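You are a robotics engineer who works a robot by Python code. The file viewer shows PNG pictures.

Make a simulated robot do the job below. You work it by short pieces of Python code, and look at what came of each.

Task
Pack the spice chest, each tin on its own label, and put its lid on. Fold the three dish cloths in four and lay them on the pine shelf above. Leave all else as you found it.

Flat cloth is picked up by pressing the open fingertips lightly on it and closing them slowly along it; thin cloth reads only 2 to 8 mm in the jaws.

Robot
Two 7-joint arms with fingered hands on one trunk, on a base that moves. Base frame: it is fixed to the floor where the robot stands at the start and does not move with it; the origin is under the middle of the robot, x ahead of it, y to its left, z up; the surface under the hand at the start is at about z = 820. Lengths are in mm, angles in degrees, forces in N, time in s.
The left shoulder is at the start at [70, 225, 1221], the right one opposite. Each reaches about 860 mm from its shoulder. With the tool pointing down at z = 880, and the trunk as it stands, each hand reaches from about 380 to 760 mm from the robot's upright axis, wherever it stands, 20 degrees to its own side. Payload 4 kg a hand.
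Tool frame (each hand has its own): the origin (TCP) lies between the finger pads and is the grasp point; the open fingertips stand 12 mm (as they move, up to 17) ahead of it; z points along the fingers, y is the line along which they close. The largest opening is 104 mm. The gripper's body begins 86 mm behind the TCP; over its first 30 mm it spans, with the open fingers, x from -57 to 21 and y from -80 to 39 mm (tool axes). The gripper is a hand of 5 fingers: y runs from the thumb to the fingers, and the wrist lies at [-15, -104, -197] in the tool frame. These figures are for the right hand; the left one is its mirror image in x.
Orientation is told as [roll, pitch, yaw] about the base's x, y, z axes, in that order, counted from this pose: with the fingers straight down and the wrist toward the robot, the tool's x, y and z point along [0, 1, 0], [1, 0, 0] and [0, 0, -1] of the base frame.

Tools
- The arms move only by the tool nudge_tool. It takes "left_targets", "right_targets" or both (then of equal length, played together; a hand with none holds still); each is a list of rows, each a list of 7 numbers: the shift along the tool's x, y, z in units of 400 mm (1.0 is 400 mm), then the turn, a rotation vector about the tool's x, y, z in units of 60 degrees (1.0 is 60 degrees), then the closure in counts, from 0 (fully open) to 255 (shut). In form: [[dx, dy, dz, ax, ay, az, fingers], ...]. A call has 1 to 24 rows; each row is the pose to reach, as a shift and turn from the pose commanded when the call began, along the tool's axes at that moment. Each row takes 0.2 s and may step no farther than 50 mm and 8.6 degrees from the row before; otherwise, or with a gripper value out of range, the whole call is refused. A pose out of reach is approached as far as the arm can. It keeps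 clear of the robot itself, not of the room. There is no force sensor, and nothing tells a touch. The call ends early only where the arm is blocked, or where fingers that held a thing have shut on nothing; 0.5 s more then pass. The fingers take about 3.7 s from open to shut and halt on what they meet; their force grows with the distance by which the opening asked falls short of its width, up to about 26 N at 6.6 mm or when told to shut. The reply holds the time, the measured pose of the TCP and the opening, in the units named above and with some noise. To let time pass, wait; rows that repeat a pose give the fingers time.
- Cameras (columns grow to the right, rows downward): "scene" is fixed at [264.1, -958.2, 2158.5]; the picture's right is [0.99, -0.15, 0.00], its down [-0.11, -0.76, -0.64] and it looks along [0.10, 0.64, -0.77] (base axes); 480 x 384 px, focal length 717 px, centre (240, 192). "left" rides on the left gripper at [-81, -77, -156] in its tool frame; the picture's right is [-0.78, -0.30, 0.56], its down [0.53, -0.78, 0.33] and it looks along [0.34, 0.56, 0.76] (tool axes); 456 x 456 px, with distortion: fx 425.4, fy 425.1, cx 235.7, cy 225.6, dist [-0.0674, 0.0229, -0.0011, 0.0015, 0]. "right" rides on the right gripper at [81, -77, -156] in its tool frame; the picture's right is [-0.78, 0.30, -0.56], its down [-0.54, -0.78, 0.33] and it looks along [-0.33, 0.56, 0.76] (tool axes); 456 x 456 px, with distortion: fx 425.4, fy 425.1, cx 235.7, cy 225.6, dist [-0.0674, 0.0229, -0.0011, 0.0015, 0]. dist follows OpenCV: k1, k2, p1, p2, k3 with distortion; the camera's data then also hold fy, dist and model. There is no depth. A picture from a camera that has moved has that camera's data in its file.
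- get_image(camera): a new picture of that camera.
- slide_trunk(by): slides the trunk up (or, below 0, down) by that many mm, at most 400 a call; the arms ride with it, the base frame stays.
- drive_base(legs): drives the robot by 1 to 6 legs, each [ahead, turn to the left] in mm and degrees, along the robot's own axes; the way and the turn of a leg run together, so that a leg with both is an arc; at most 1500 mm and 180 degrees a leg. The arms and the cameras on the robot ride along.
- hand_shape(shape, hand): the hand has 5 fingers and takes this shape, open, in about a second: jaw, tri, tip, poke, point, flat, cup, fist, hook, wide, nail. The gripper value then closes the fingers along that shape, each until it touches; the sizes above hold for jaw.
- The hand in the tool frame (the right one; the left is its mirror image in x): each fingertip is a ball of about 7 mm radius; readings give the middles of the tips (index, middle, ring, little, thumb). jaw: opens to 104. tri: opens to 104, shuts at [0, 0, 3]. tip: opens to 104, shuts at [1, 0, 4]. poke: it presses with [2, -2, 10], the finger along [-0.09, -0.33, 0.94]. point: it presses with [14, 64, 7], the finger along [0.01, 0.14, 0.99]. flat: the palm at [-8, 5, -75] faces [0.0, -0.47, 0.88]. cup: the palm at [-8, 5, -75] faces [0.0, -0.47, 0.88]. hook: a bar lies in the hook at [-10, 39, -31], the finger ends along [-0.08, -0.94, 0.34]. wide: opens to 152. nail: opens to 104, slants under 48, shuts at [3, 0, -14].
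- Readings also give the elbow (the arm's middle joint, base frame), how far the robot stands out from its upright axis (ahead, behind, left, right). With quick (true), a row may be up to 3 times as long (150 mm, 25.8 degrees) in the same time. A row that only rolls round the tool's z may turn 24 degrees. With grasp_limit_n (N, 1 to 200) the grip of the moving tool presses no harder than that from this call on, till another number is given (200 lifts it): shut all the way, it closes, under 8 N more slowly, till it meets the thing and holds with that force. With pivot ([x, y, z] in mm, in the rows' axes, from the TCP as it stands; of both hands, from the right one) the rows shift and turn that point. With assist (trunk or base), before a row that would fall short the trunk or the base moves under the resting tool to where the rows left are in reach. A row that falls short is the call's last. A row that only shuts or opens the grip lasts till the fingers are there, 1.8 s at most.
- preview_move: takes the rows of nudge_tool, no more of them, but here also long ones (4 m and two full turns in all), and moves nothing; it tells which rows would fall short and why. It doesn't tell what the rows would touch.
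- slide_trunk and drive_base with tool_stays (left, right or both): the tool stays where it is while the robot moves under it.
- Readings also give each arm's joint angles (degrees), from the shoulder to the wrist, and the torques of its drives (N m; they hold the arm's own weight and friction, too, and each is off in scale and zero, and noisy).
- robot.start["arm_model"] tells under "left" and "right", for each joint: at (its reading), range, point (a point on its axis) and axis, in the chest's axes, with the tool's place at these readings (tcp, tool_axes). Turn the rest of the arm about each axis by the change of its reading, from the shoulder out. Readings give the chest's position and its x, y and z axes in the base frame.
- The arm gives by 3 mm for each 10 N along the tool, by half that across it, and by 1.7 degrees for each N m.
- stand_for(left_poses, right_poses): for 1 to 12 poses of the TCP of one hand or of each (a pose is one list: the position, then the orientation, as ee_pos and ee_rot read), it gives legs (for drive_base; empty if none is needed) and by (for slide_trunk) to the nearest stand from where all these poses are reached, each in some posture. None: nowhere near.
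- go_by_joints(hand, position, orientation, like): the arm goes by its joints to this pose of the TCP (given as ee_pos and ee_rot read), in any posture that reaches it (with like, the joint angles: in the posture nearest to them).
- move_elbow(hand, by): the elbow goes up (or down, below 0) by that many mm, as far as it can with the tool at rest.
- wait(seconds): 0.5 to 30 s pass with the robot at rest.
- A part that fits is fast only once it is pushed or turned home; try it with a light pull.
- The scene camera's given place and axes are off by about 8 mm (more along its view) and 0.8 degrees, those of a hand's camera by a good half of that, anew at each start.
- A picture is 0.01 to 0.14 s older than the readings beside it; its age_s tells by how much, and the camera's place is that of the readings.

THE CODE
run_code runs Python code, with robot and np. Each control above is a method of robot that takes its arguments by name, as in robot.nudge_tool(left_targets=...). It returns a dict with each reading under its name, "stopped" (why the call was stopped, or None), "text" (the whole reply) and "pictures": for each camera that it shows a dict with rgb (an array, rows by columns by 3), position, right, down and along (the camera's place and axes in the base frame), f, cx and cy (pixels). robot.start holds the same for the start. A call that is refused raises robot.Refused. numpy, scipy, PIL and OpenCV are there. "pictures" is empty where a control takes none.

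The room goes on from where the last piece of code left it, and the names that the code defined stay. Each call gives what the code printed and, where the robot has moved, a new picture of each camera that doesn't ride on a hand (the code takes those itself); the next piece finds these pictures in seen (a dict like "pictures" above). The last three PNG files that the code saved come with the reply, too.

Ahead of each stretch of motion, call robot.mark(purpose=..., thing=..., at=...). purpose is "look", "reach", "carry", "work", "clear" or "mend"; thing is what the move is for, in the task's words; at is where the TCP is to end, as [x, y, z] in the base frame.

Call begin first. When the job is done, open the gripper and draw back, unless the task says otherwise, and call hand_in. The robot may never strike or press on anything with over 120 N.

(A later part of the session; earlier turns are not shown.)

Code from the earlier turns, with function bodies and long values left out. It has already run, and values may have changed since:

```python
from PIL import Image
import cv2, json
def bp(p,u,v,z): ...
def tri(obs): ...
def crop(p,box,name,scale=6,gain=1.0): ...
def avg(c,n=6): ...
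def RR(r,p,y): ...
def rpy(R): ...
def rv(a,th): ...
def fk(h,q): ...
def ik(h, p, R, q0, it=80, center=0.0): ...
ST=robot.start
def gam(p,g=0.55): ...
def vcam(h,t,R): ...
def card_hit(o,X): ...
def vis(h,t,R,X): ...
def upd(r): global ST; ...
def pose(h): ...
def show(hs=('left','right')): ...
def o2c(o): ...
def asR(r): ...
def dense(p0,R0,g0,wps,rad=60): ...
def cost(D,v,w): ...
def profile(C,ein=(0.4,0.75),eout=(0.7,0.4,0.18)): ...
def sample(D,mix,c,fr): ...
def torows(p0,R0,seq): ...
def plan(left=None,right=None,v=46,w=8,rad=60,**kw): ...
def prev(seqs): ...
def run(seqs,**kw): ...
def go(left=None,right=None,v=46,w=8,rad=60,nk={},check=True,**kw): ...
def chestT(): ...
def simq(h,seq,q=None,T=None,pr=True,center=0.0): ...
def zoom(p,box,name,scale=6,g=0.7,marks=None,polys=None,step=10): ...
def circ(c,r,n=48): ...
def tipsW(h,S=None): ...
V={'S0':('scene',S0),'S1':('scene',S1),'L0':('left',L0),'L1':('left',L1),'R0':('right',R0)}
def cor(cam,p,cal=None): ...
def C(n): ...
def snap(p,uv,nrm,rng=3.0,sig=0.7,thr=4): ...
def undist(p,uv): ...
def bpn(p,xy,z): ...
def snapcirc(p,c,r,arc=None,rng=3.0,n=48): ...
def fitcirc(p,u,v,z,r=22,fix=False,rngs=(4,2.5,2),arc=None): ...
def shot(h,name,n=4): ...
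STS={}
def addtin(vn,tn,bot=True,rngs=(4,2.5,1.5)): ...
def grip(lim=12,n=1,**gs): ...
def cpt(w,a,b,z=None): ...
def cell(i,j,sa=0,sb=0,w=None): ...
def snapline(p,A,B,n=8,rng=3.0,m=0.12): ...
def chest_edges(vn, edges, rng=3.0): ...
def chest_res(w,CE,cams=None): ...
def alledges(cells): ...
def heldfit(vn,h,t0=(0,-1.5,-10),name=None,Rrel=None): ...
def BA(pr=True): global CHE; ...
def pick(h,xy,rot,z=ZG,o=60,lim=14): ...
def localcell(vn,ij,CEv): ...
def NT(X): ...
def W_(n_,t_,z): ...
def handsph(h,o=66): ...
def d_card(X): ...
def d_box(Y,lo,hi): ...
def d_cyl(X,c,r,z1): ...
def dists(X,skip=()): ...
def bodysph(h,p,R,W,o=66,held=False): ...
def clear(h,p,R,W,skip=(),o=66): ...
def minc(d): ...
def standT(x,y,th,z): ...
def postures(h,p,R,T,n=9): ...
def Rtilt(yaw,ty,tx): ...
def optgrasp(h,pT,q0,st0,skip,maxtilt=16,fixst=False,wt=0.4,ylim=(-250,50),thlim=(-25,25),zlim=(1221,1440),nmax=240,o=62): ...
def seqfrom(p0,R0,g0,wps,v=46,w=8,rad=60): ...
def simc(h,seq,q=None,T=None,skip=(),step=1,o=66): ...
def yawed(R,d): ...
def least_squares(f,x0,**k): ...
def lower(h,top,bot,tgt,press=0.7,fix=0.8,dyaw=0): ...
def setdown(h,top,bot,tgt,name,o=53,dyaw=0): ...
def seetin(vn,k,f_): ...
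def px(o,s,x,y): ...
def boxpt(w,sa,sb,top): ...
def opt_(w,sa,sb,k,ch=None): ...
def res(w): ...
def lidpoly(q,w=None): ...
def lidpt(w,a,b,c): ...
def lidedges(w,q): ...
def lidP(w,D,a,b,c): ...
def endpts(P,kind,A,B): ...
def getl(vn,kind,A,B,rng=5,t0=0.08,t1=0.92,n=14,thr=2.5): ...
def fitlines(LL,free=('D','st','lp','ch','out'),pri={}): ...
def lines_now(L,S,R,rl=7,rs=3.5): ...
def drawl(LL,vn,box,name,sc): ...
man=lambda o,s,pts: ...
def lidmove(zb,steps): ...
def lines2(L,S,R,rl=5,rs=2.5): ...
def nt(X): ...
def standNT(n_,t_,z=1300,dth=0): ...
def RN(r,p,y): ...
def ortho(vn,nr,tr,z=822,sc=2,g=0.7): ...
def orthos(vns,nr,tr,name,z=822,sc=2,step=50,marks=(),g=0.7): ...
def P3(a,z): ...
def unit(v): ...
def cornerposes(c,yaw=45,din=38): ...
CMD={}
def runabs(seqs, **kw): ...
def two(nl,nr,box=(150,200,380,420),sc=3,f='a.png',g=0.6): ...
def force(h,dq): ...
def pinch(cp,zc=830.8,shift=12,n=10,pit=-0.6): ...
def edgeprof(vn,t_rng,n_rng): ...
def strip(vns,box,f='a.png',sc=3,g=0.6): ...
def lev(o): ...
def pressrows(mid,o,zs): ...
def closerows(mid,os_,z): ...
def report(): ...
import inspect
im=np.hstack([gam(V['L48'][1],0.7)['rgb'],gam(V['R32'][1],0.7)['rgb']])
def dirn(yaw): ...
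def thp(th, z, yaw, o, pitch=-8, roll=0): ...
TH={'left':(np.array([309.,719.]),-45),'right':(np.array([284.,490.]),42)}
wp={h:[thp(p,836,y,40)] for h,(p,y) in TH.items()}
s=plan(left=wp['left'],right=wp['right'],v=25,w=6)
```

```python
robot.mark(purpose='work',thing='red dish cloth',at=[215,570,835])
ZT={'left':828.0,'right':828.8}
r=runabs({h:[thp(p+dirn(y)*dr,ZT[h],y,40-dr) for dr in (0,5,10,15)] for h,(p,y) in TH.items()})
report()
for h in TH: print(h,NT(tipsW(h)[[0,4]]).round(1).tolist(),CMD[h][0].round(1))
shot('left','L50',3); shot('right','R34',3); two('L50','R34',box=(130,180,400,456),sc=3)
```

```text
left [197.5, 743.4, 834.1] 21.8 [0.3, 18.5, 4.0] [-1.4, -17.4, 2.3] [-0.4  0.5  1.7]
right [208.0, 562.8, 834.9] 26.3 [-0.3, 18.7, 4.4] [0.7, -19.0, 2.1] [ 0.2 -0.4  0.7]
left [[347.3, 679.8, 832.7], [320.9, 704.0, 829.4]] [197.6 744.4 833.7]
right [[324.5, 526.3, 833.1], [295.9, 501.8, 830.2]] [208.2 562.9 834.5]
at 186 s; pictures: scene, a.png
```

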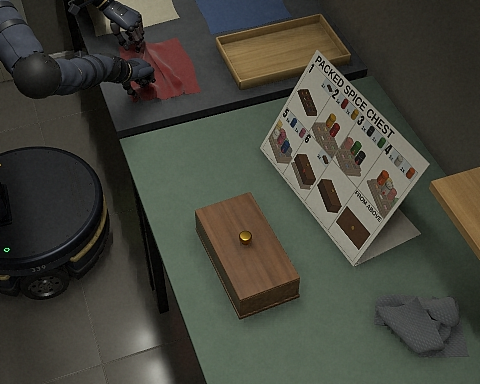

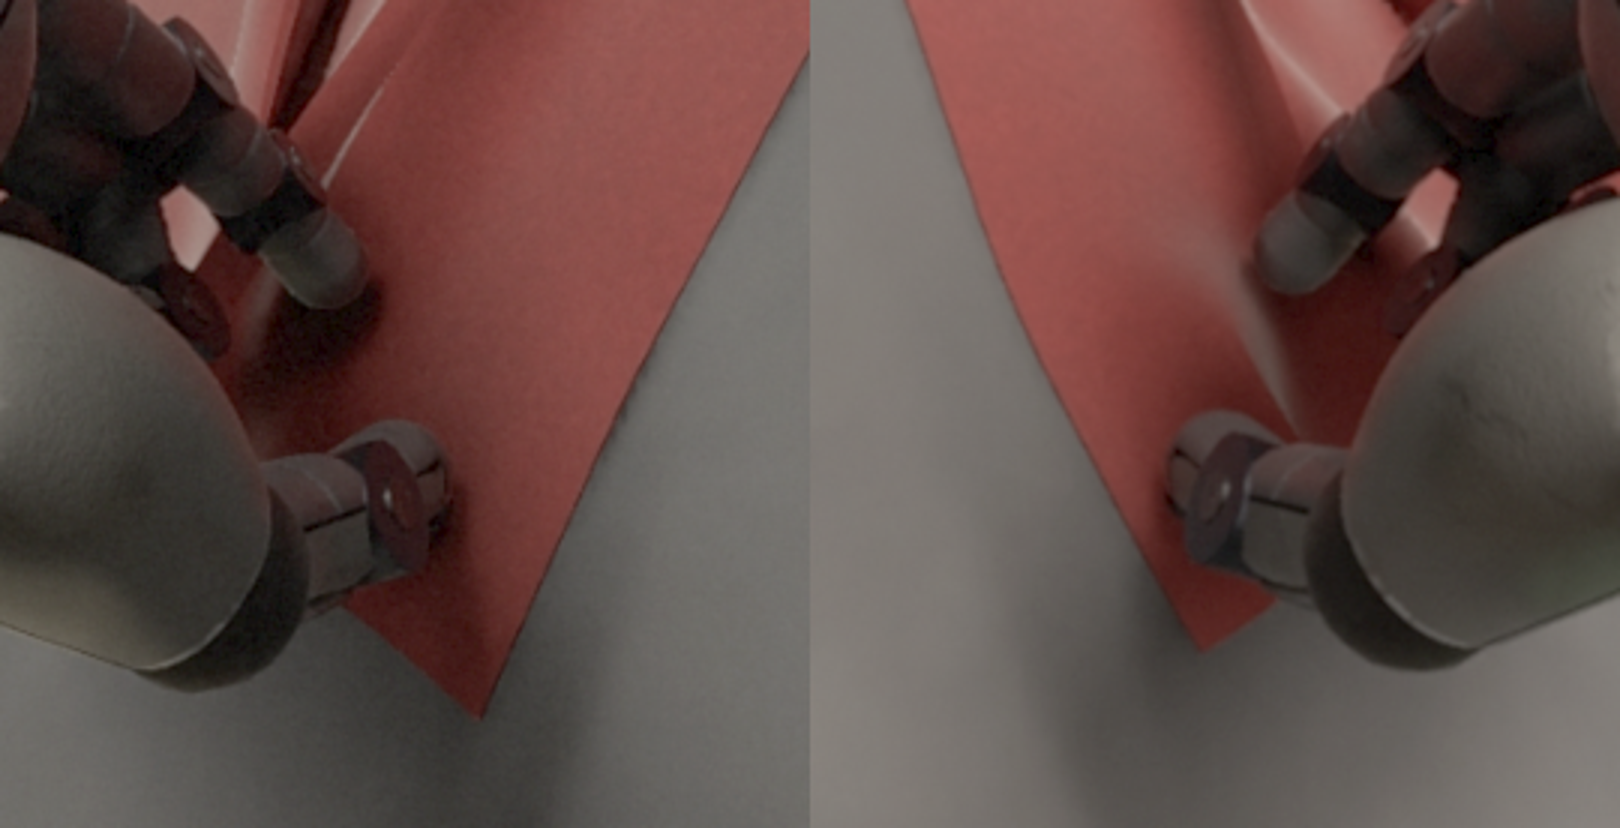

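```python
for k,S in STS.items():
    if k[0] in 'LR' and k[1:].isdigit():
        h='left' if k[0]=='L' else 'right'
        if (k[0]=='L' and int(k[1:])>=32) or (k[0]=='R' and int(k[1:])>=16):
            T=NT(tipsW(h,S))
            print(k,S['time_s'],S[h+'_ee_pos'],S[h+'_ee_rot'],S[h+'_opening'],'idx',S[h+'_fingertips'][0],'th',S[h+'_fingertips'][4],'W idx',T[0].round(1),'mid z',T[1,2].round(1),'th',T[4].round(1))
print(ST['text'])
```

```text
R16 128.3 [513.6, -284.5, 952.5] [-0.1, 0.1, 55.7] 17.6 idx [9.4, 13.6, 4.4] th [-0.1, -16.8, 3.2] W idx [ 454.  -359.8  948.1] mid z 948.2 th [ 439.1 -387.9  949.3]
R17 131.5 [413.8, -43.1, 981.3] [-0.2, -0.2, -20.4] 17.9 idx [9.4, 13.6, 4.4] th [-0.1, -16.8, 3.2] W idx [ 414.8 -119.2  976.9] mid z 977.7 th [ 383.9 -111.5  978. ]
R18 132.9 [413.1, -39.4, 944.0] [0.0, -1.3, -19.6] 18.2 idx [8.8, 14.1, 2.4] th [-0.1, -16.8, 3.2] W idx [ 415.  -116.   941.9] mid z 941.1 th [ 383.9 -108.   940.4]
R19 134.5 [413.6, -39.0, 933.4] [0.8, -1.5, -19.0] 18.2 idx [8.8, 14.1, 2.4] th [-0.1, -16.8, 3.2] W idx [ 415.6 -115.5  931.5] mid z 929.9 th [ 384.4 -107.8  929.8]
L32 134.5 [409.5, 215.8, 998.9] [-3.3, -14.1, -79.5] 50.4 idx [-8.5, 31.8, 3.2] th [0.3, -33.3, 3.3] W idx [ 433.9  103.5 1004. ] mid z 1002.5 th [443.1 166.4 987.6]
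R20 136.0 [413.4, -39.3, 917.8] [0.9, -1.6, -18.9] 18.5 idx [8.8, 14.1, 2.4] th [0.6, -17.4, 1.6] W idx [ 415.3 -115.7  915.9] mid z 915.9 th [ 383.9 -107.2  915.7]
L33 136.0 [408.9, 215.9, 999.0] [-3.3, -14.1, -79.5] 50.4 idx [-8.5, 31.8, 3.2] th [0.3, -33.3, 3.3] W idx [ 433.3  103.7 1004.1] mid z 1002.6 th [442.5 166.7 987.7]
L34 140.4 [398.0, 192.1, 1149.6] [-0.1, 5.9, -45.2] 45.9 idx [-9.2, 28.6, 3.5] th [-0.5, -31.6, 3.4] W idx [ 435.1   85.4 1143.2] mid z 1142.6 th [ 408.8  139.9 1149.5]
R21 140.4 [397.3, -188.1, 1150.8] [-0.1, 6.1, 44.9] 45.4 idx [8.0, 30.0, 4.0] th [0.1, -30.8, 3.5] W idx [ 374.7 -236.4 1143.6] mid z 1143.4 th [ 329.1 -276.7 1150.6]
L35 152.9 [122.8, 966.7, 1149.5] [-0.2, 5.9, -35.3] 45.9 idx [-9.2, 28.6, 3.5] th [-0.5, -31.6, 3.4] W idx [ 315.2  899.7 1143.1] mid z 1142.5 th [ 280.   948.9 1149.4]
R22 152.9 [188.1, 591.8, 1150.6] [-0.1, 6.1, 54.8] 45.4 idx [8.0, 30.0, 4.0] th [0.1, -30.8, 3.5] W idx [ 311.6  572.  1143.4] mid z 1143.2 th [ 273.6  524.4 1150.4]
L36 155.5 [147.1, 741.3, 850.0] [-0.2, -1.3, -38.3] 42.8 idx [-9.0, 28.2, 4.0] th [0.4, -30.1, 3.1] W idx [295.6 673.1 846.7] mid z 846.9 th [264.5 723.4 846.2]
R23 155.5 [173.7, 538.0, 849.5] [-0.2, -1.3, 51.8] 42.6 idx [7.7, 27.8, 3.9] th [0.0, -29.3, 3.7] W idx [287.8 519.8 846.2] mid z 846.9 th [249.7 476.6 845.1]
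L37 156.7 [144.6, 742.0, 832.5] [0.2, -0.5, -38.3] 42.8 idx [-9.0, 28.2, 4.0] th [0.4, -30.1, 3.1] W idx [293.2 674.3 828.7] mid z 829.1 th [262.2 724.6 829.1]
R24 156.7 [173.5, 538.0, 832.9] [0.0, -0.6, 51.8] 42.6 idx [7.7, 27.8, 3.9] th [0.0, -29.3, 3.7] W idx [287.5 519.8 829.3] mid z 829.9 th [249.5 476.6 828.9]
L38 157.3 [144.1, 741.5, 832.3] [0.2, -0.4, -38.3] 42.8 idx [-9.0, 28.2, 4.0] th [0.4, -30.1, 3.1] W idx [292.6 674.  828.5] mid z 828.8 th [261.6 724.2 829. ]
R25 157.3 [173.2, 538.1, 832.5] [-0.1, -0.5, 51.8] 42.6 idx [7.7, 27.8, 3.9] th [-0.5, -29.6, 3.0] W idx [287.3 520.  828.8] mid z 829.5 th [249.3 476.2 829.2]
L39 160.3 [153.5, 733.9, 832.1] [0.2, -0.5, -38.3] 0.0 idx [-9.9, -0.3, 3.9] th [-0.1, -3.4, 4.3] W idx [281.1 685.7 828.2] mid z 828.1 th [286.5 694.4 827.8]
R26 160.3 [180.3, 546.8, 831.4] [0.0, -0.5, 51.8] 0.0 idx [9.7, -1.0, 2.3] th [1.0, -5.3, 0.7] W idx [272.8 509.8 829.1] mid z 829.3 th [275.2 500.4 830.7]
L40 163.2 [144.9, 742.0, 848.3] [0.3, -0.5, -38.3] 51.0 idx [-9.3, 32.7, 5.1] th [-0.6, -34.4, 2.7] W idx [296.2 670.7 843.4] mid z 844.5 th [258.9 727.1 845.3]
R27 163.2 [180.9, 547.4, 851.4] [0.0, -0.6, 51.8] 0.0 idx [9.0, -1.6, 2.9] th [-1.4, -4.2, 0.6] W idx [273.5 509.4 848.5] mid z 848.2 th [278.4 499.8 850.8]
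L41 165.0 [159.2, 730.0, 831.7] [0.2, -1.0, -38.4] 68.3 idx [-9.9, 41.7, 3.6] th [0.3, -44.2, 1.5] W idx [313.4 649.  828.8] mid z 827.9 th [265.  720.7 829.4]
L42 167.3 [172.8, 718.8, 832.0] [0.2, -1.6, -38.4] 33.9 idx [-9.3, 25.5, 3.4] th [0.5, -21.9, 1.4] W idx [314.5 648.  829.3] mid z 829.1 th [291.  690.4 830. ]
L43 169.0 [180.2, 713.1, 831.8] [0.2, -4.6, -38.4] 13.4 idx [-9.3, 15.3, 4.5] th [0.1, -10.6, 1.9] W idx [314.2 648.6 828.5] mid z 829.0 th [304.4 674.5 829.1]
L44 173.7 [246.2, 756.4, 851.9] [0.0, -0.6, -1.4] 103.6 idx [0.4, 58.4, 2.5] th [0.2, -60.1, 1.8] W idx [441.2 684.6 850. ] mid z 897.9 th [325.4 709.5 849.5]
R28 173.7 [276.9, 545.2, 854.5] [0.3, -0.3, 14.8] 98.8 idx [0.9, 59.3, 1.8] th [-0.6, -59.2, 1.7] W idx [433.6 488.4 853. ] mid z 900.2 th [315.5 478.7 852.5]
L45 178.5 [246.5, 752.6, 831.6] [-0.1, 0.1, -1.0] 23.0 idx [-1.8, 8.8, 0.7] th [-0.6, -10.5, -0.1] W idx [391.9 689.3 830.9] mid z 885.1 th [373.2 694.4 831.7]
R29 178.5 [279.2, 545.8, 830.9] [0.1, -0.7, 14.4] 82.9 idx [0.1, 47.3, 3.8] th [0.3, -63.4, -1.1] W idx [424.1 486.6 827.7] mid z 878.1 th [313.5 479.9 831.2]
L46 178.5 [246.5, 752.6, 831.6] [-0.1, 0.1, -1.0] 23.0 idx [-1.8, 8.8, 0.7] th [-0.6, -10.5, -0.1] W idx [391.9 689.3 830.9] mid z 885.1 th [373.2 694.4 831.7]
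R30 178.5 [279.2, 545.8, 830.9] [0.1, -0.7, 14.4] 82.9 idx [0.1, 47.3, 3.8] th [0.3, -63.4, -1.1] W idx [424.1 486.6 827.7] mid z 878.1 th [313.5 479.9 831.2]
L47 181.9 [186.7, 748.2, 872.1] [-0.1, -8.1, -19.3] 40.3 idx [0.1, 29.0, 4.0] th [0.5, -28.9, 3.1] W idx [349.4 685.1 872.2] mid z 917.9 th [299.9 714.3 865. ]
R31 181.9 [205.5, 545.2, 872.3] [-0.2, -8.0, 35.6] 40.9 idx [0.1, 27.8, 4.4] th [-0.3, -29.0, 2.5] W idx [329.9 508.7 871.8] mid z 918.4 th [278.7 484.7 865.8]
L48 181.9 [186.7, 748.2, 872.1] [-0.1, -8.1, -19.3] 40.3 idx [0.1, 29.0, 4.0] th [0.5, -28.9, 3.1] W idx [349.4 685.1 872.2] mid z 917.9 th [299.9 714.3 865. ]
R32 181.9 [205.5, 545.2, 872.3] [-0.2, -8.0, 35.6] 40.9 idx [0.1, 27.8, 4.4] th [-0.3, -29.0, 2.5] W idx [329.9 508.7 871.8] mid z 918.4 th [278.7 484.7 865.8]
L49 184.7 [190.5, 747.5, 836.0] [0.1, -7.9, -34.4] 39.5 idx [0.9, 26.7, 3.7] th [0.6, -28.5, 2.7] W idx [347.3 679.8 836. ] mid z 881.9 th [308.5 718.6 829.4]
R33 184.7 [203.1, 556.5, 836.5] [0.1, -7.7, 53.0] 39.8 idx [0.2, 27.0, 4.3] th [-1.3, -27.9, 2.5] W idx [324.2 526.9 835.9] mid z 882.6 th [284.7 489.1 830.3]
L50 186.0 [197.5, 743.4, 834.1] [0.0, -8.1, -34.4] 21.8 idx [0.3, 18.5, 4.0] th [-1.4, -17.4, 2.3] W idx [347.3 679.8 832.7] mid z 881.7 th [320.9 704.  829.4]
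R34 186.0 [208.0, 562.8, 834.9] [0.3, -7.9, 52.9] 26.3 idx [-0.3, 18.7, 4.4] th [0.7, -19.0, 2.1] W idx [324.5 526.3 833.1] mid z 880.9 th [295.9 501.8 830.2]
time_s: 186.0
left_ee_pos: [197.5, 743.4, 834.1]
left_ee_rot: [0.0, -8.1, -34.4]
left_opening: 21.8
left_shape: tip
left_fingertips: [[0.3, 18.5, 4.0], [9.3, -3.6, -48.6], [25.2, -7.5, -55.7], [35.5, -8.0, -63.5], [-1.4, -17.4, 2.3]]
left_joint angles: [60.8, 24.3, -109.9, 102.4, 6.9, -43.7, 74.3]
left_joint torques: [12.51, -0.16, 5.11, 3.55, -0.3, -0.02, 0.03]
left_elbow: [33.0, 1105.0, 1143.0]
right_ee_pos: [208.0, 562.8, 834.9]
right_ee_rot: [0.3, -7.9, 52.9]
right_opening: 26.3
right_shape: tip
right_fingertips: [[-0.3, 18.7, 4.4], [-8.5, -3.7, -47.0], [-25.1, -6.9, -56.3], [-37.0, -7.6, -62.3], [0.7, -19.0, 2.1]]
right_joint angles: [43.8, 67.2, -91.6, 110.9, 20.1, -15.5, 40.9]
right_joint torques: [8.36, 7.02, 5.71, 1.52, -0.25, 0.43, 0.13]
right_elbow: [20.0, 225.0, 1193.0]
left joints allow a turn about the tool's z of: [170.0, -140.0]
right joints allow a turn about the tool's z of: [130.0, -280.0]
trunk travel left (down, up): [-795.0, 145.0]
robot x, y, heading: [-237.2, 707.8, 9.8]
stands out: [490.0, 270.0, 410.0, 590.0]
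chest position: [-237.9, 709.0, 1299.4]
chest axes: [[0.985, 0.1725, -0.0001], [-0.1725, 0.985, 0.0001], [0.0002, -0.0001, 1.0]]
at 186 s; pictures: none, as the robot has not moved
```

```python
ims=[]
for k in ['L44','L41','L48','L50']:
    a=gam(V[k][1],0.5)['rgb'][170:456,170:380]; ims.append(a)
im=np.hstack(ims); Image.fromarray(im).resize((im.shape[1]*2+im.shape[1]//4,im.shape[0]*2+im.shape[0]//4),Image.BICUBIC).save('a.png')
print([k for k in V if k[0]=='S'])
shot('scene','S20',12)
zoom(V['S20'][1],(80,0,210,110),'b.png',scale=10,g=0.55,step=0)
```

```text
['S0', 'S1', 'S2', 'S4', 'S5', 'S6', 'S7', 'S8', 'S9', 'S10', 'S11', 'S12', 'S13', 'S14', 'S15', 'S16', 'S18', 'S19']
at 186 s; pictures: a.png, b.png
```

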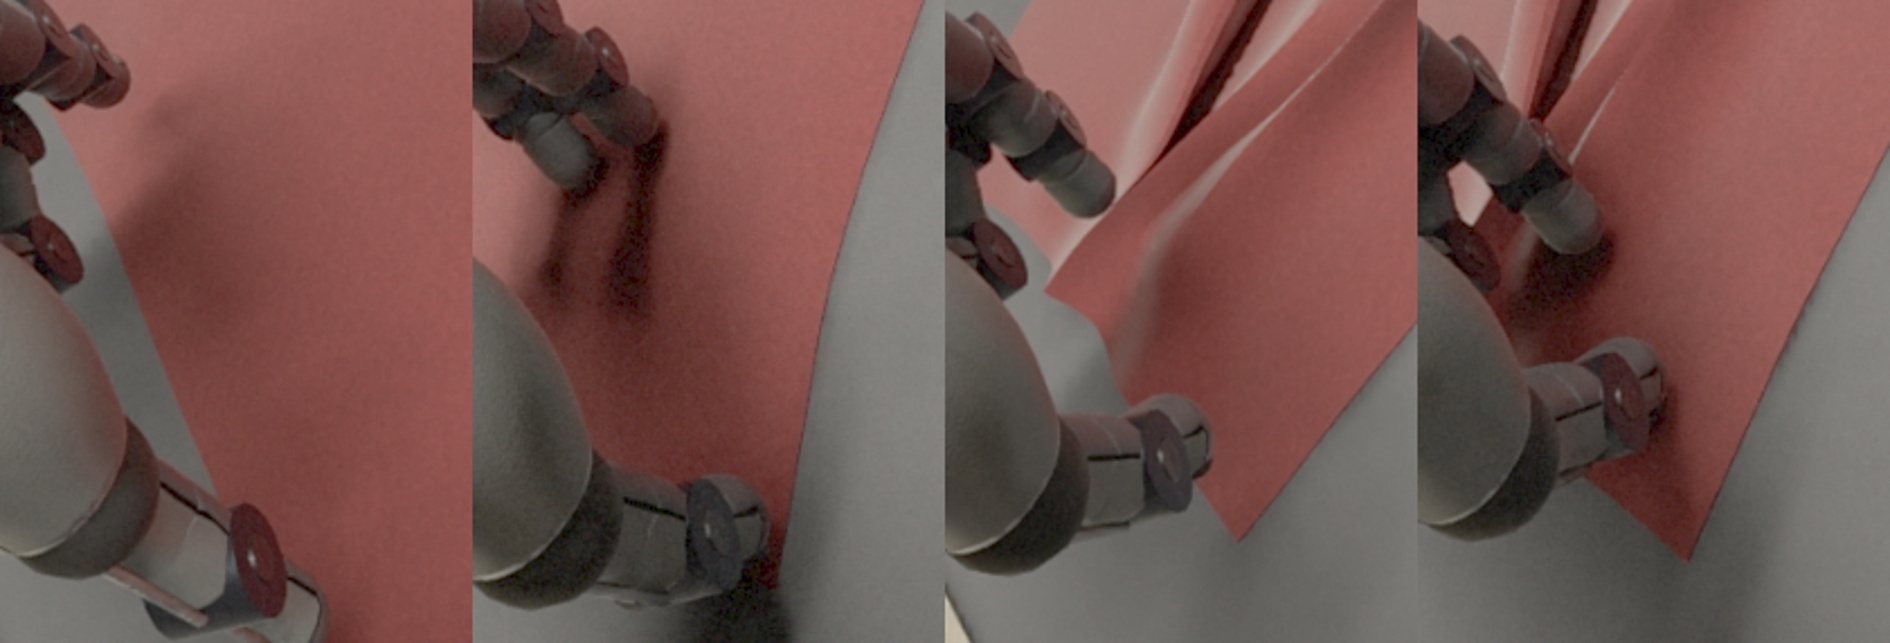

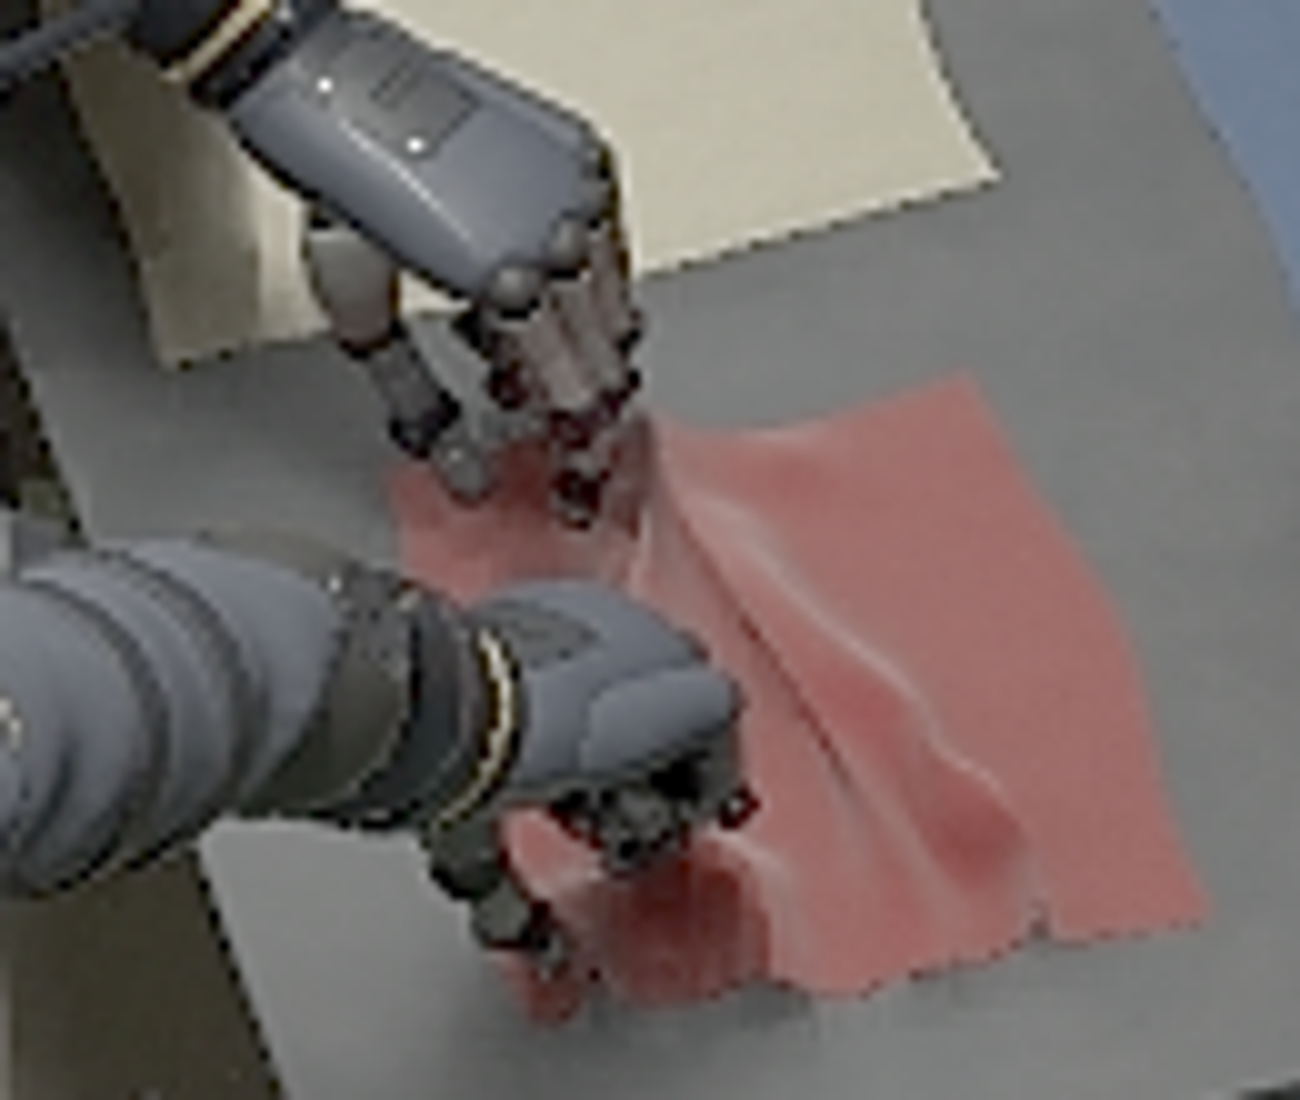

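```python
def dd(o): return o+15+2.0*min(1,o/30)
def tp2(th,zt,zi,yaw,o,roll=0):
    # TCP pose with thumb centre at th,zt and index centre at height zi
    d=dd(o); pitch=np.degrees(np.arcsin(np.clip((zt-zi-1.7)/d,-0.3,0.3)))
    R=RN(roll,pitch,yaw); return (P3(th,zt)-R@np.array([0,-d/2,2.5]),R,o2c(o))
robot.mark(purpose='work',thing='red dish cloth',at=[203,556,831])
rows={h:[thp(p+dirn(y)*10,831.5,y,30,-5),thp(p+dirn(y)*4,832,y,36,-1.5),tp2(p,832,829,y,40),tp2(p,831,826.5,y,40),tp2(p,830.3,825.8,y,40)] for h,(p,y) in TH.items()}
r=runabs(rows)
report()
for h in TH: print(h,NT(tipsW(h)[[0,4]]).round(1).tolist(),CMD[h][0].round(1),ST[h+'_ee_rot'],rpy(CMD[h][1]).round(1))
shot('left','L51',3); shot('right','R35',3); two('L51','R35',box=(130,180,400,456),sc=3)
```

```text
left [192.2, 747.4, 833.0] 39.2 [-0.6, 26.7, 3.8] [0.0, -28.3, 3.1] [-3.2  2.   6.5]
right [204.5, 557.5, 833.6] 39.2 [-0.5, 25.6, 4.5] [-0.5, -28.2, 3.0] [-3.4 -5.5 10.4]
left [[347.5, 678.7, 828.0], [309.3, 718.1, 831.1]] [191.9 748.2 831.4] [-0.1, 2.5, -34.4] [  0.    2.8 -34.2]
right [[324.8, 525.8, 827.9], [285.1, 489.7, 831.9]] [204.1 557.4 831.4] [0.2, 2.6, 53.2] [ 0.   2.8 52.8]
at 187 s; pictures: scene, a.png
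```

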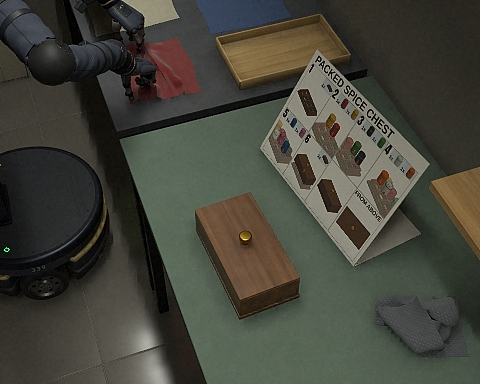

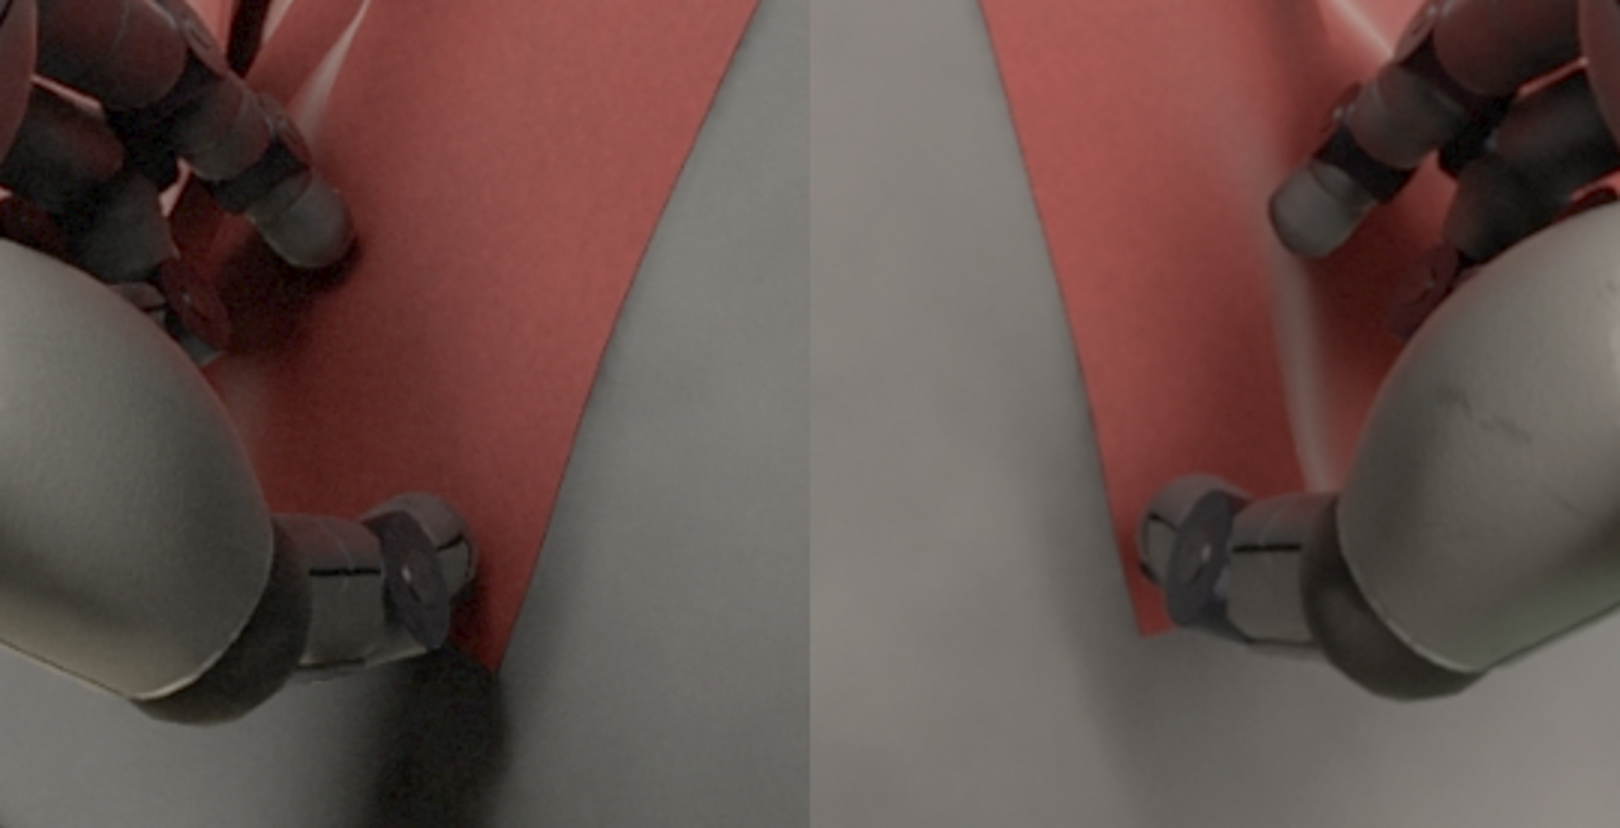

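```python
ZT={'left':828.6,'right':829.2}
rows={h:[tp2(p,ZT[h],826.5,y,o) for o in (40,36,31,26)] for h,(p,y) in TH.items()}
r=runabs(rows)
report()
for h in TH: print(h,NT(tipsW(h)[[0,4]]).round(1).tolist(),CMD[h][0].round(1),ST[h+'_ee_rot'],rpy(CMD[h][1]).round(1))
shot('left','L52',3); shot('right','R36',3); two('L52','R36',box=(130,180,400,456),sc=3)
orthos(['L51','L52'],(260,420),(600,760),'b.png',sc=4,step=20)
orthos(['R35','R36'],(250,410),(450,610),'c.png',sc=4,step=20)
```

```text
STOPPED: stopped in row 4 (left hand): the held thing left the tool; the commanded pose is now the measured one
left [184.4, 751.8, 832.3] 27.4 [-0.8, 20.3, 4.3] [0.2, -20.5, 2.6] [-4.6  2.7  3.8]
right [199.4, 551.5, 831.5] 13.7 [1.2, 10.3, 1.9] [0.7, -8.6, 2.2] [-2.9 -3.3  3.1]
left [[336.2, 688.8, 827.8], [308.2, 718.4, 829.9]] [186.  752.3 830.9] [0.0, 0.6, -34.4] [  0.    0.5 -34.2]
right [[306.3, 512.0, 829.4], [292.7, 498.9, 829.5]] [199.7 551.7 831.2] [0.3, 1.4, 53.2] [ 0.   1.3 52.8]
at 189 s; pictures: scene, a.png, b.png, c.png
```

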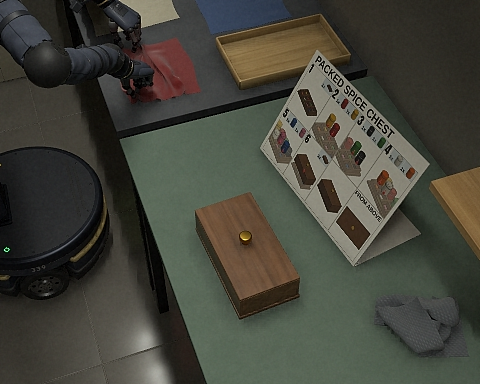

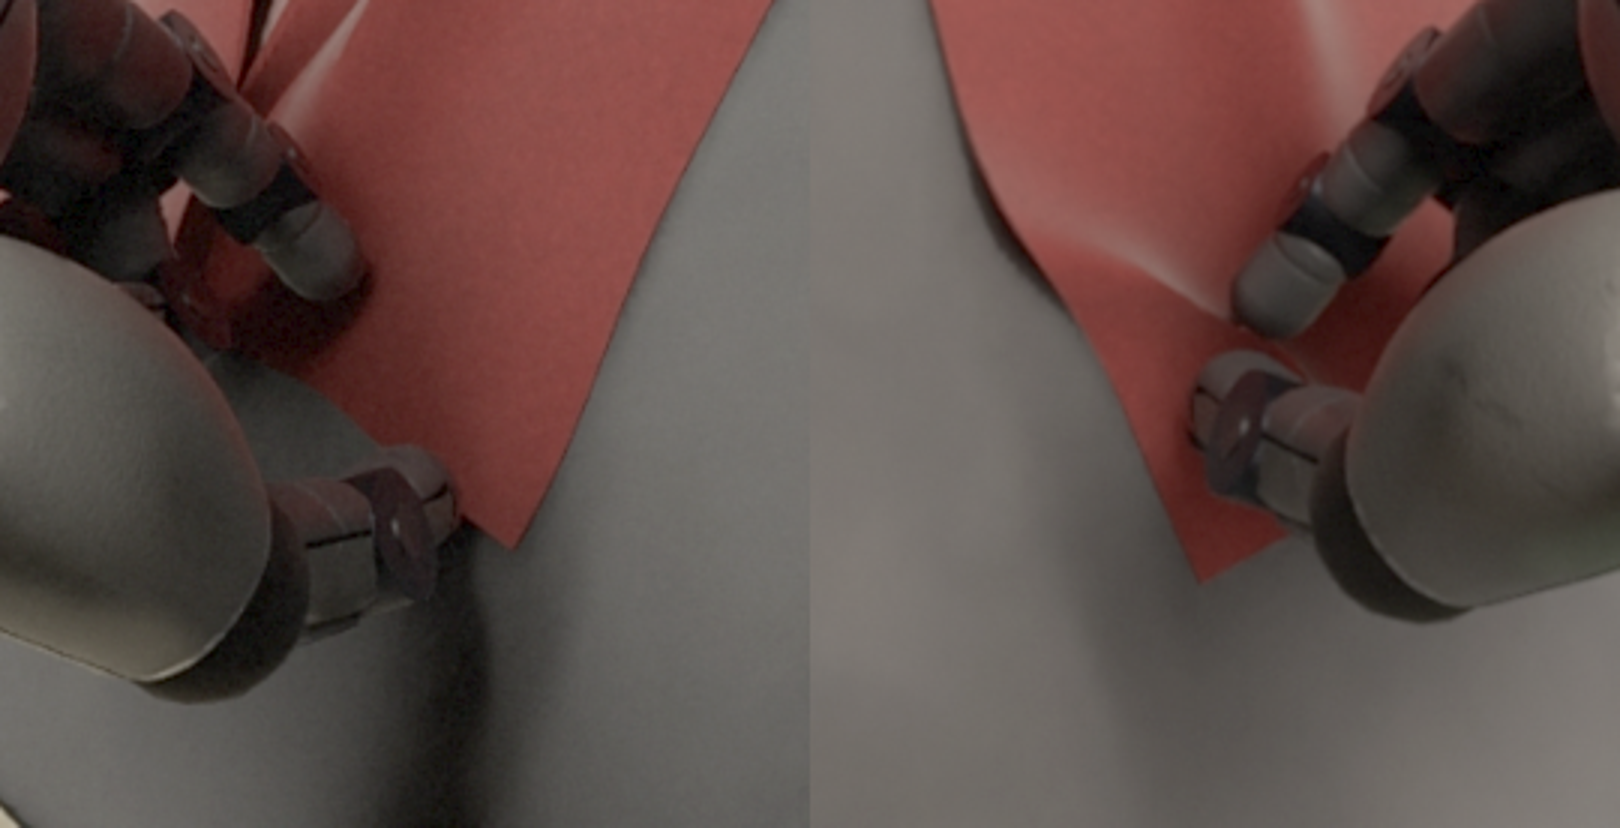

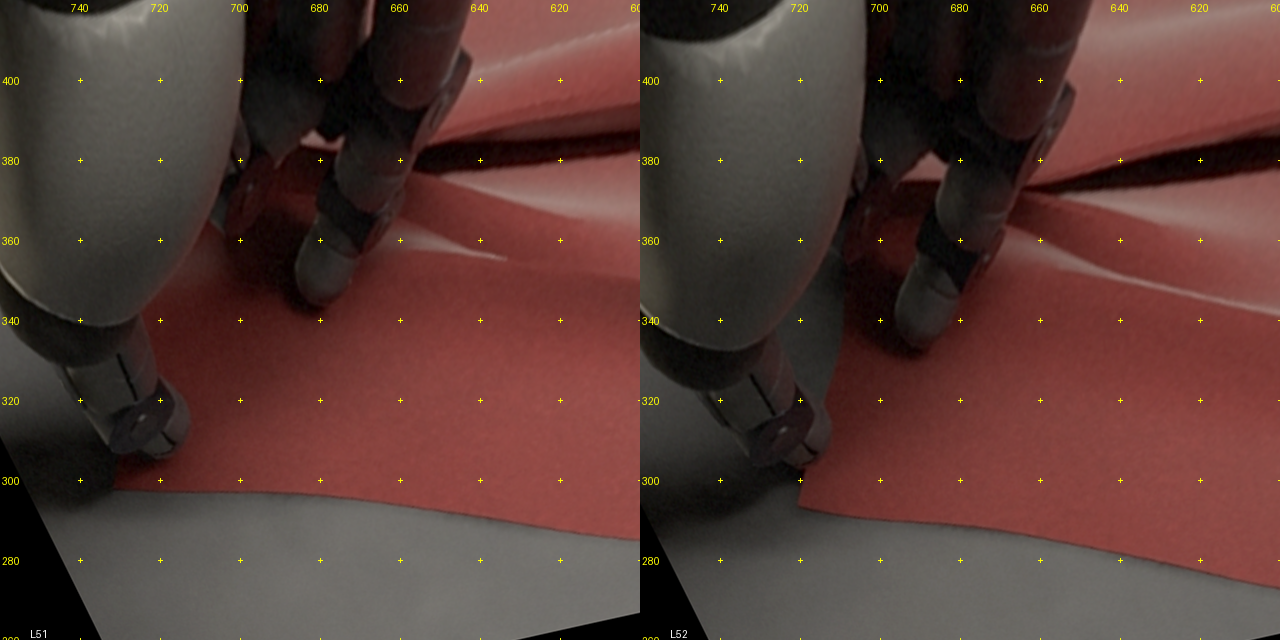

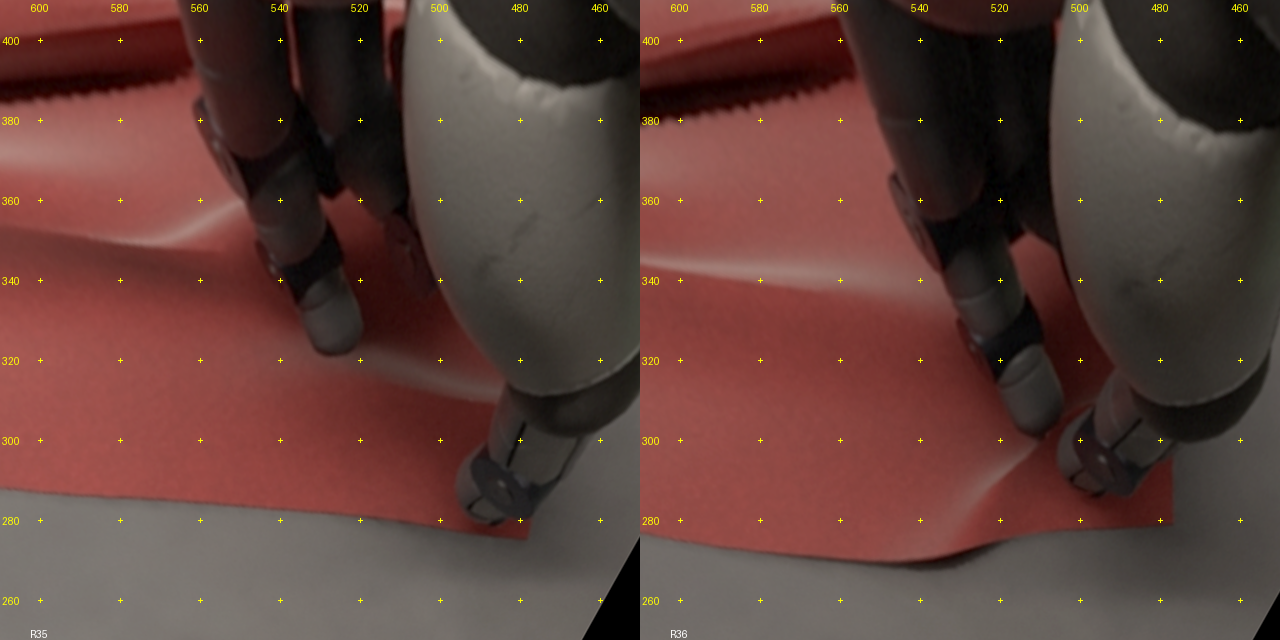

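```python
shot('scene','S21',10)
orthos(['S21'],(150,520),(360,820),'a.png',z=820,sc=3,step=20)
orthos(['L35','R22'],(150,400),(380,1100),'b.png',z=820,sc=1.3,step=50)
for k in ['L36','L40','R23','R27','L52','R36']:
    p=C(k); print(k,NT(p['position']).round(), [NT(bp(p,u,455,820))[0,:2].round().tolist() for u in (5,228,450)])
```

```text
L36 [[ 172.  710. 1004.]] [[472.0, 852.0], [290.0, 772.0], [198.0, 734.0]]
L40 [[ 171.  709. 1003.]] [[470.0, 854.0], [287.0, 773.0], [196.0, 735.0]]
R23 [[ 159.  499. 1004.]] [[177.0, 475.0], [260.0, 426.0], [418.0, 328.0]]
R27 [[ 170.  507. 1007.]] [[186.0, 482.0], [270.0, 433.0], [428.0, 335.0]]
L52 [[214. 702. 989.]] [[473.0, 854.0], [314.0, 770.0], [233.0, 730.0]]
R36 [[193. 508. 990.]] [[204.0, 482.0], [280.0, 440.0], [422.0, 357.0]]
at 189 s; pictures: a.png, b.png
```

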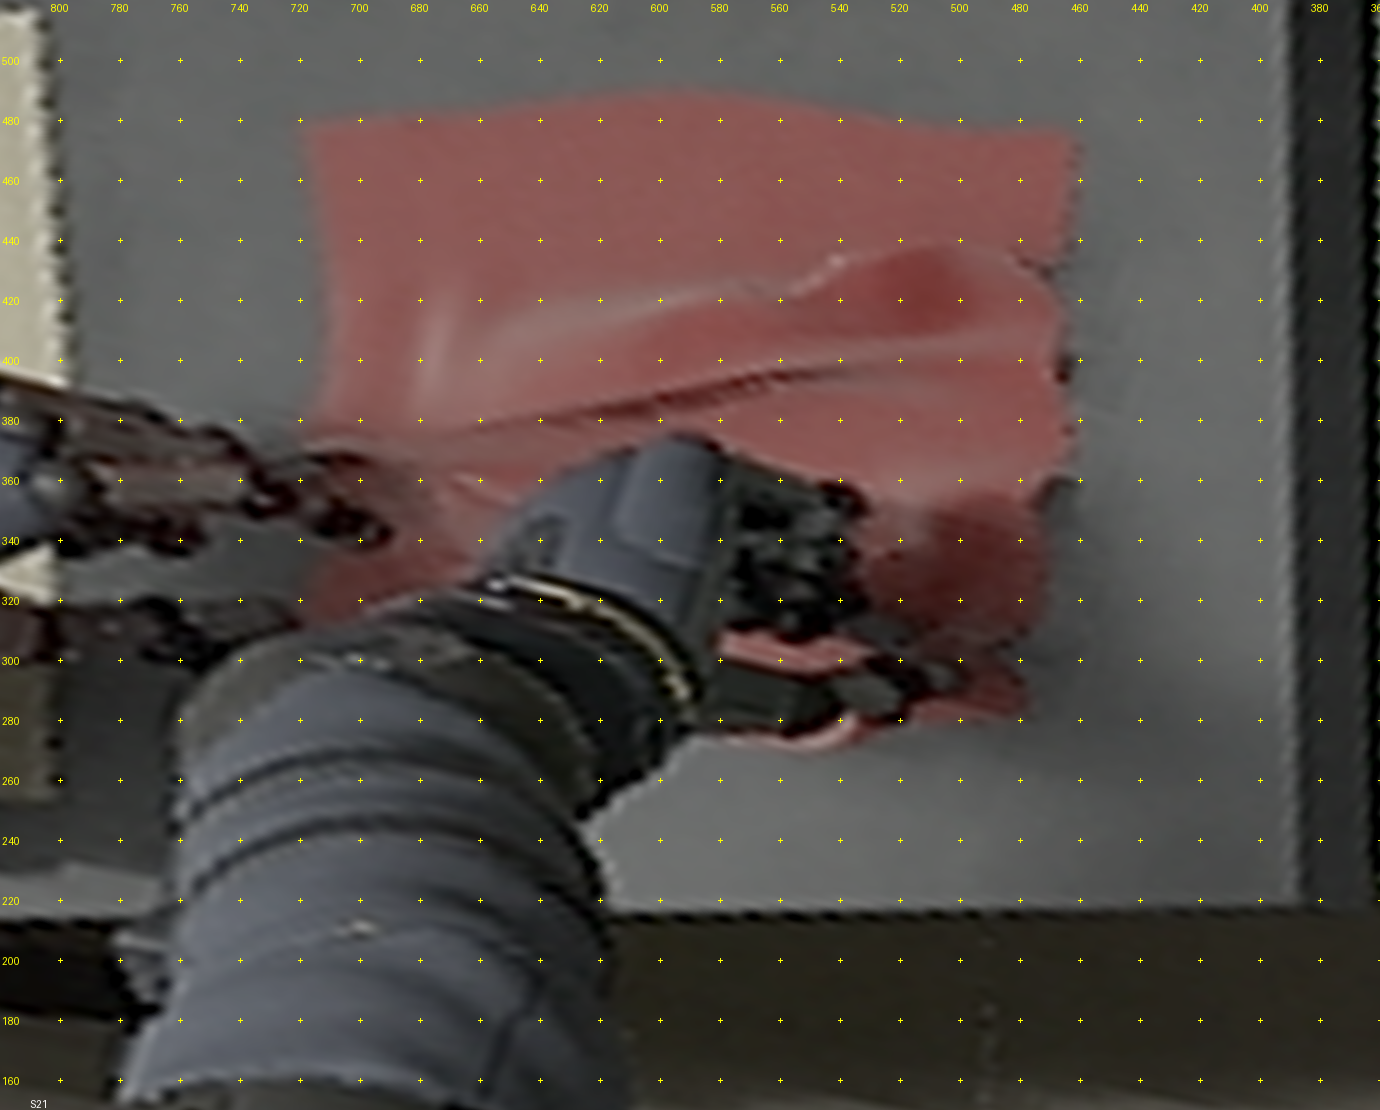

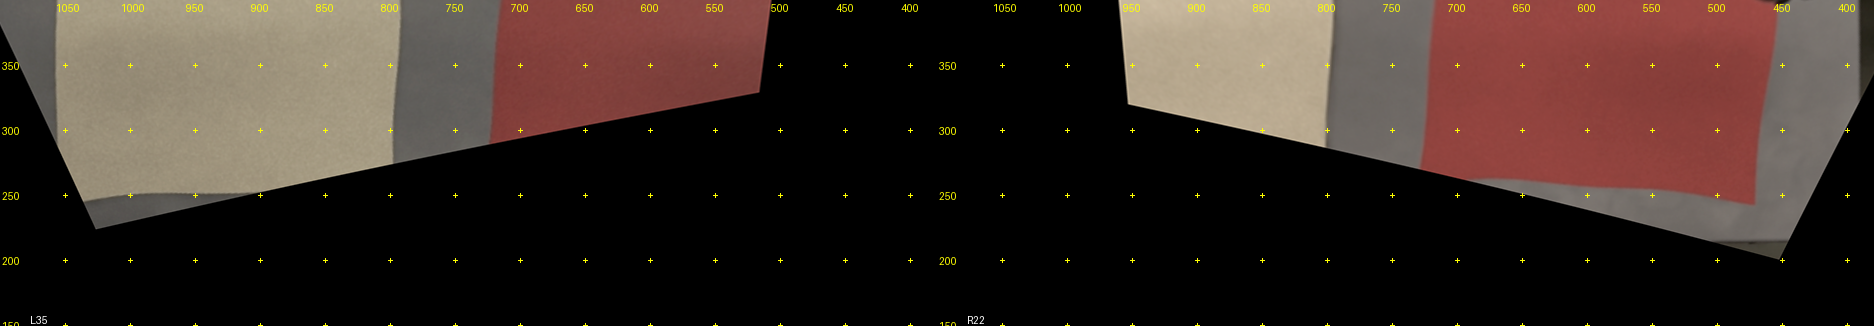

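```python
def edge_n(vn,ts,n0=195,n1=240,z=820):
    out=[]
    for t_ in ts:
        im=ortho(vn,(n0,n1),(t_-3,t_+3),z,4,1.0).astype(float).mean(2).mean(1)
        if im.min()<1: 
            ok=im>1; im=np.where(ok,im,np.nan)
        g=np.abs(np.gradient(cv2.GaussianBlur(im[:,None],(1,5),1.2)[:,0])); g=np.nan_to_num(g); i=g.argmax()
        out.append((t_,round(n1-i/4,1),round(g[i],1)))
    return out
for vn,ts in [('L36',(715,725,735)),('L40',(715,725,735)),('R23',(465,480,500)),('R27',(475,490,505)),('R36',(480,487)),('R22',(455,470)),('S21',(400,450,500,600,800))]:
    print(vn,edge_n(vn,ts))
orthos(['L36','L40'],(180,300),(670,790),'a.png',z=820,sc=4,step=20)
orthos(['R23','R27','R36'],(180,300),(430,550),'b.png',z=820,sc=4,step=20)
```

```text
L36 [(715, np.float64(210.8), np.float64(9.5)), (725, np.float64(210.8), np.float64(8.3)), (735, np.float64(210.5), np.float64(7.2))]
L40 [(715, np.float64(211.0), np.float64(8.5)), (725, np.float64(211.0), np.float64(7.3)), (735, np.float64(210.8), np.float64(6.8))]
R23 [(465, np.float64(215.2), np.float64(5.8)), (480, np.float64(215.0), np.float64(6.8)), (500, np.float64(214.8), np.float64(7.2))]
R27 [(475, np.float64(215.2), np.float64(6.4)), (490, np.float64(215.0), np.float64(7.4)), (505, np.float64(215.0), np.float64(7.7))]
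R36 [(480, np.float64(215.5), np.float64(6.8)), (487, np.float64(215.5), np.float64(7.1))]
R22 [(455, np.float64(201.2), np.float64(6.3)), (470, np.float64(205.2), np.float64(5.9))]
S21 [(400, np.float64(218.2), np.float64(2.7)), (450, np.float64(217.5), np.float64(3.1)), (500, np.float64(217.0), np.float64(4.6)), (600, np.float64(216.2), np.float64(5.6)), (800, np.float64(214.0), np.float64(4.6))]
at 189 s; pictures: a.png, b.png
```

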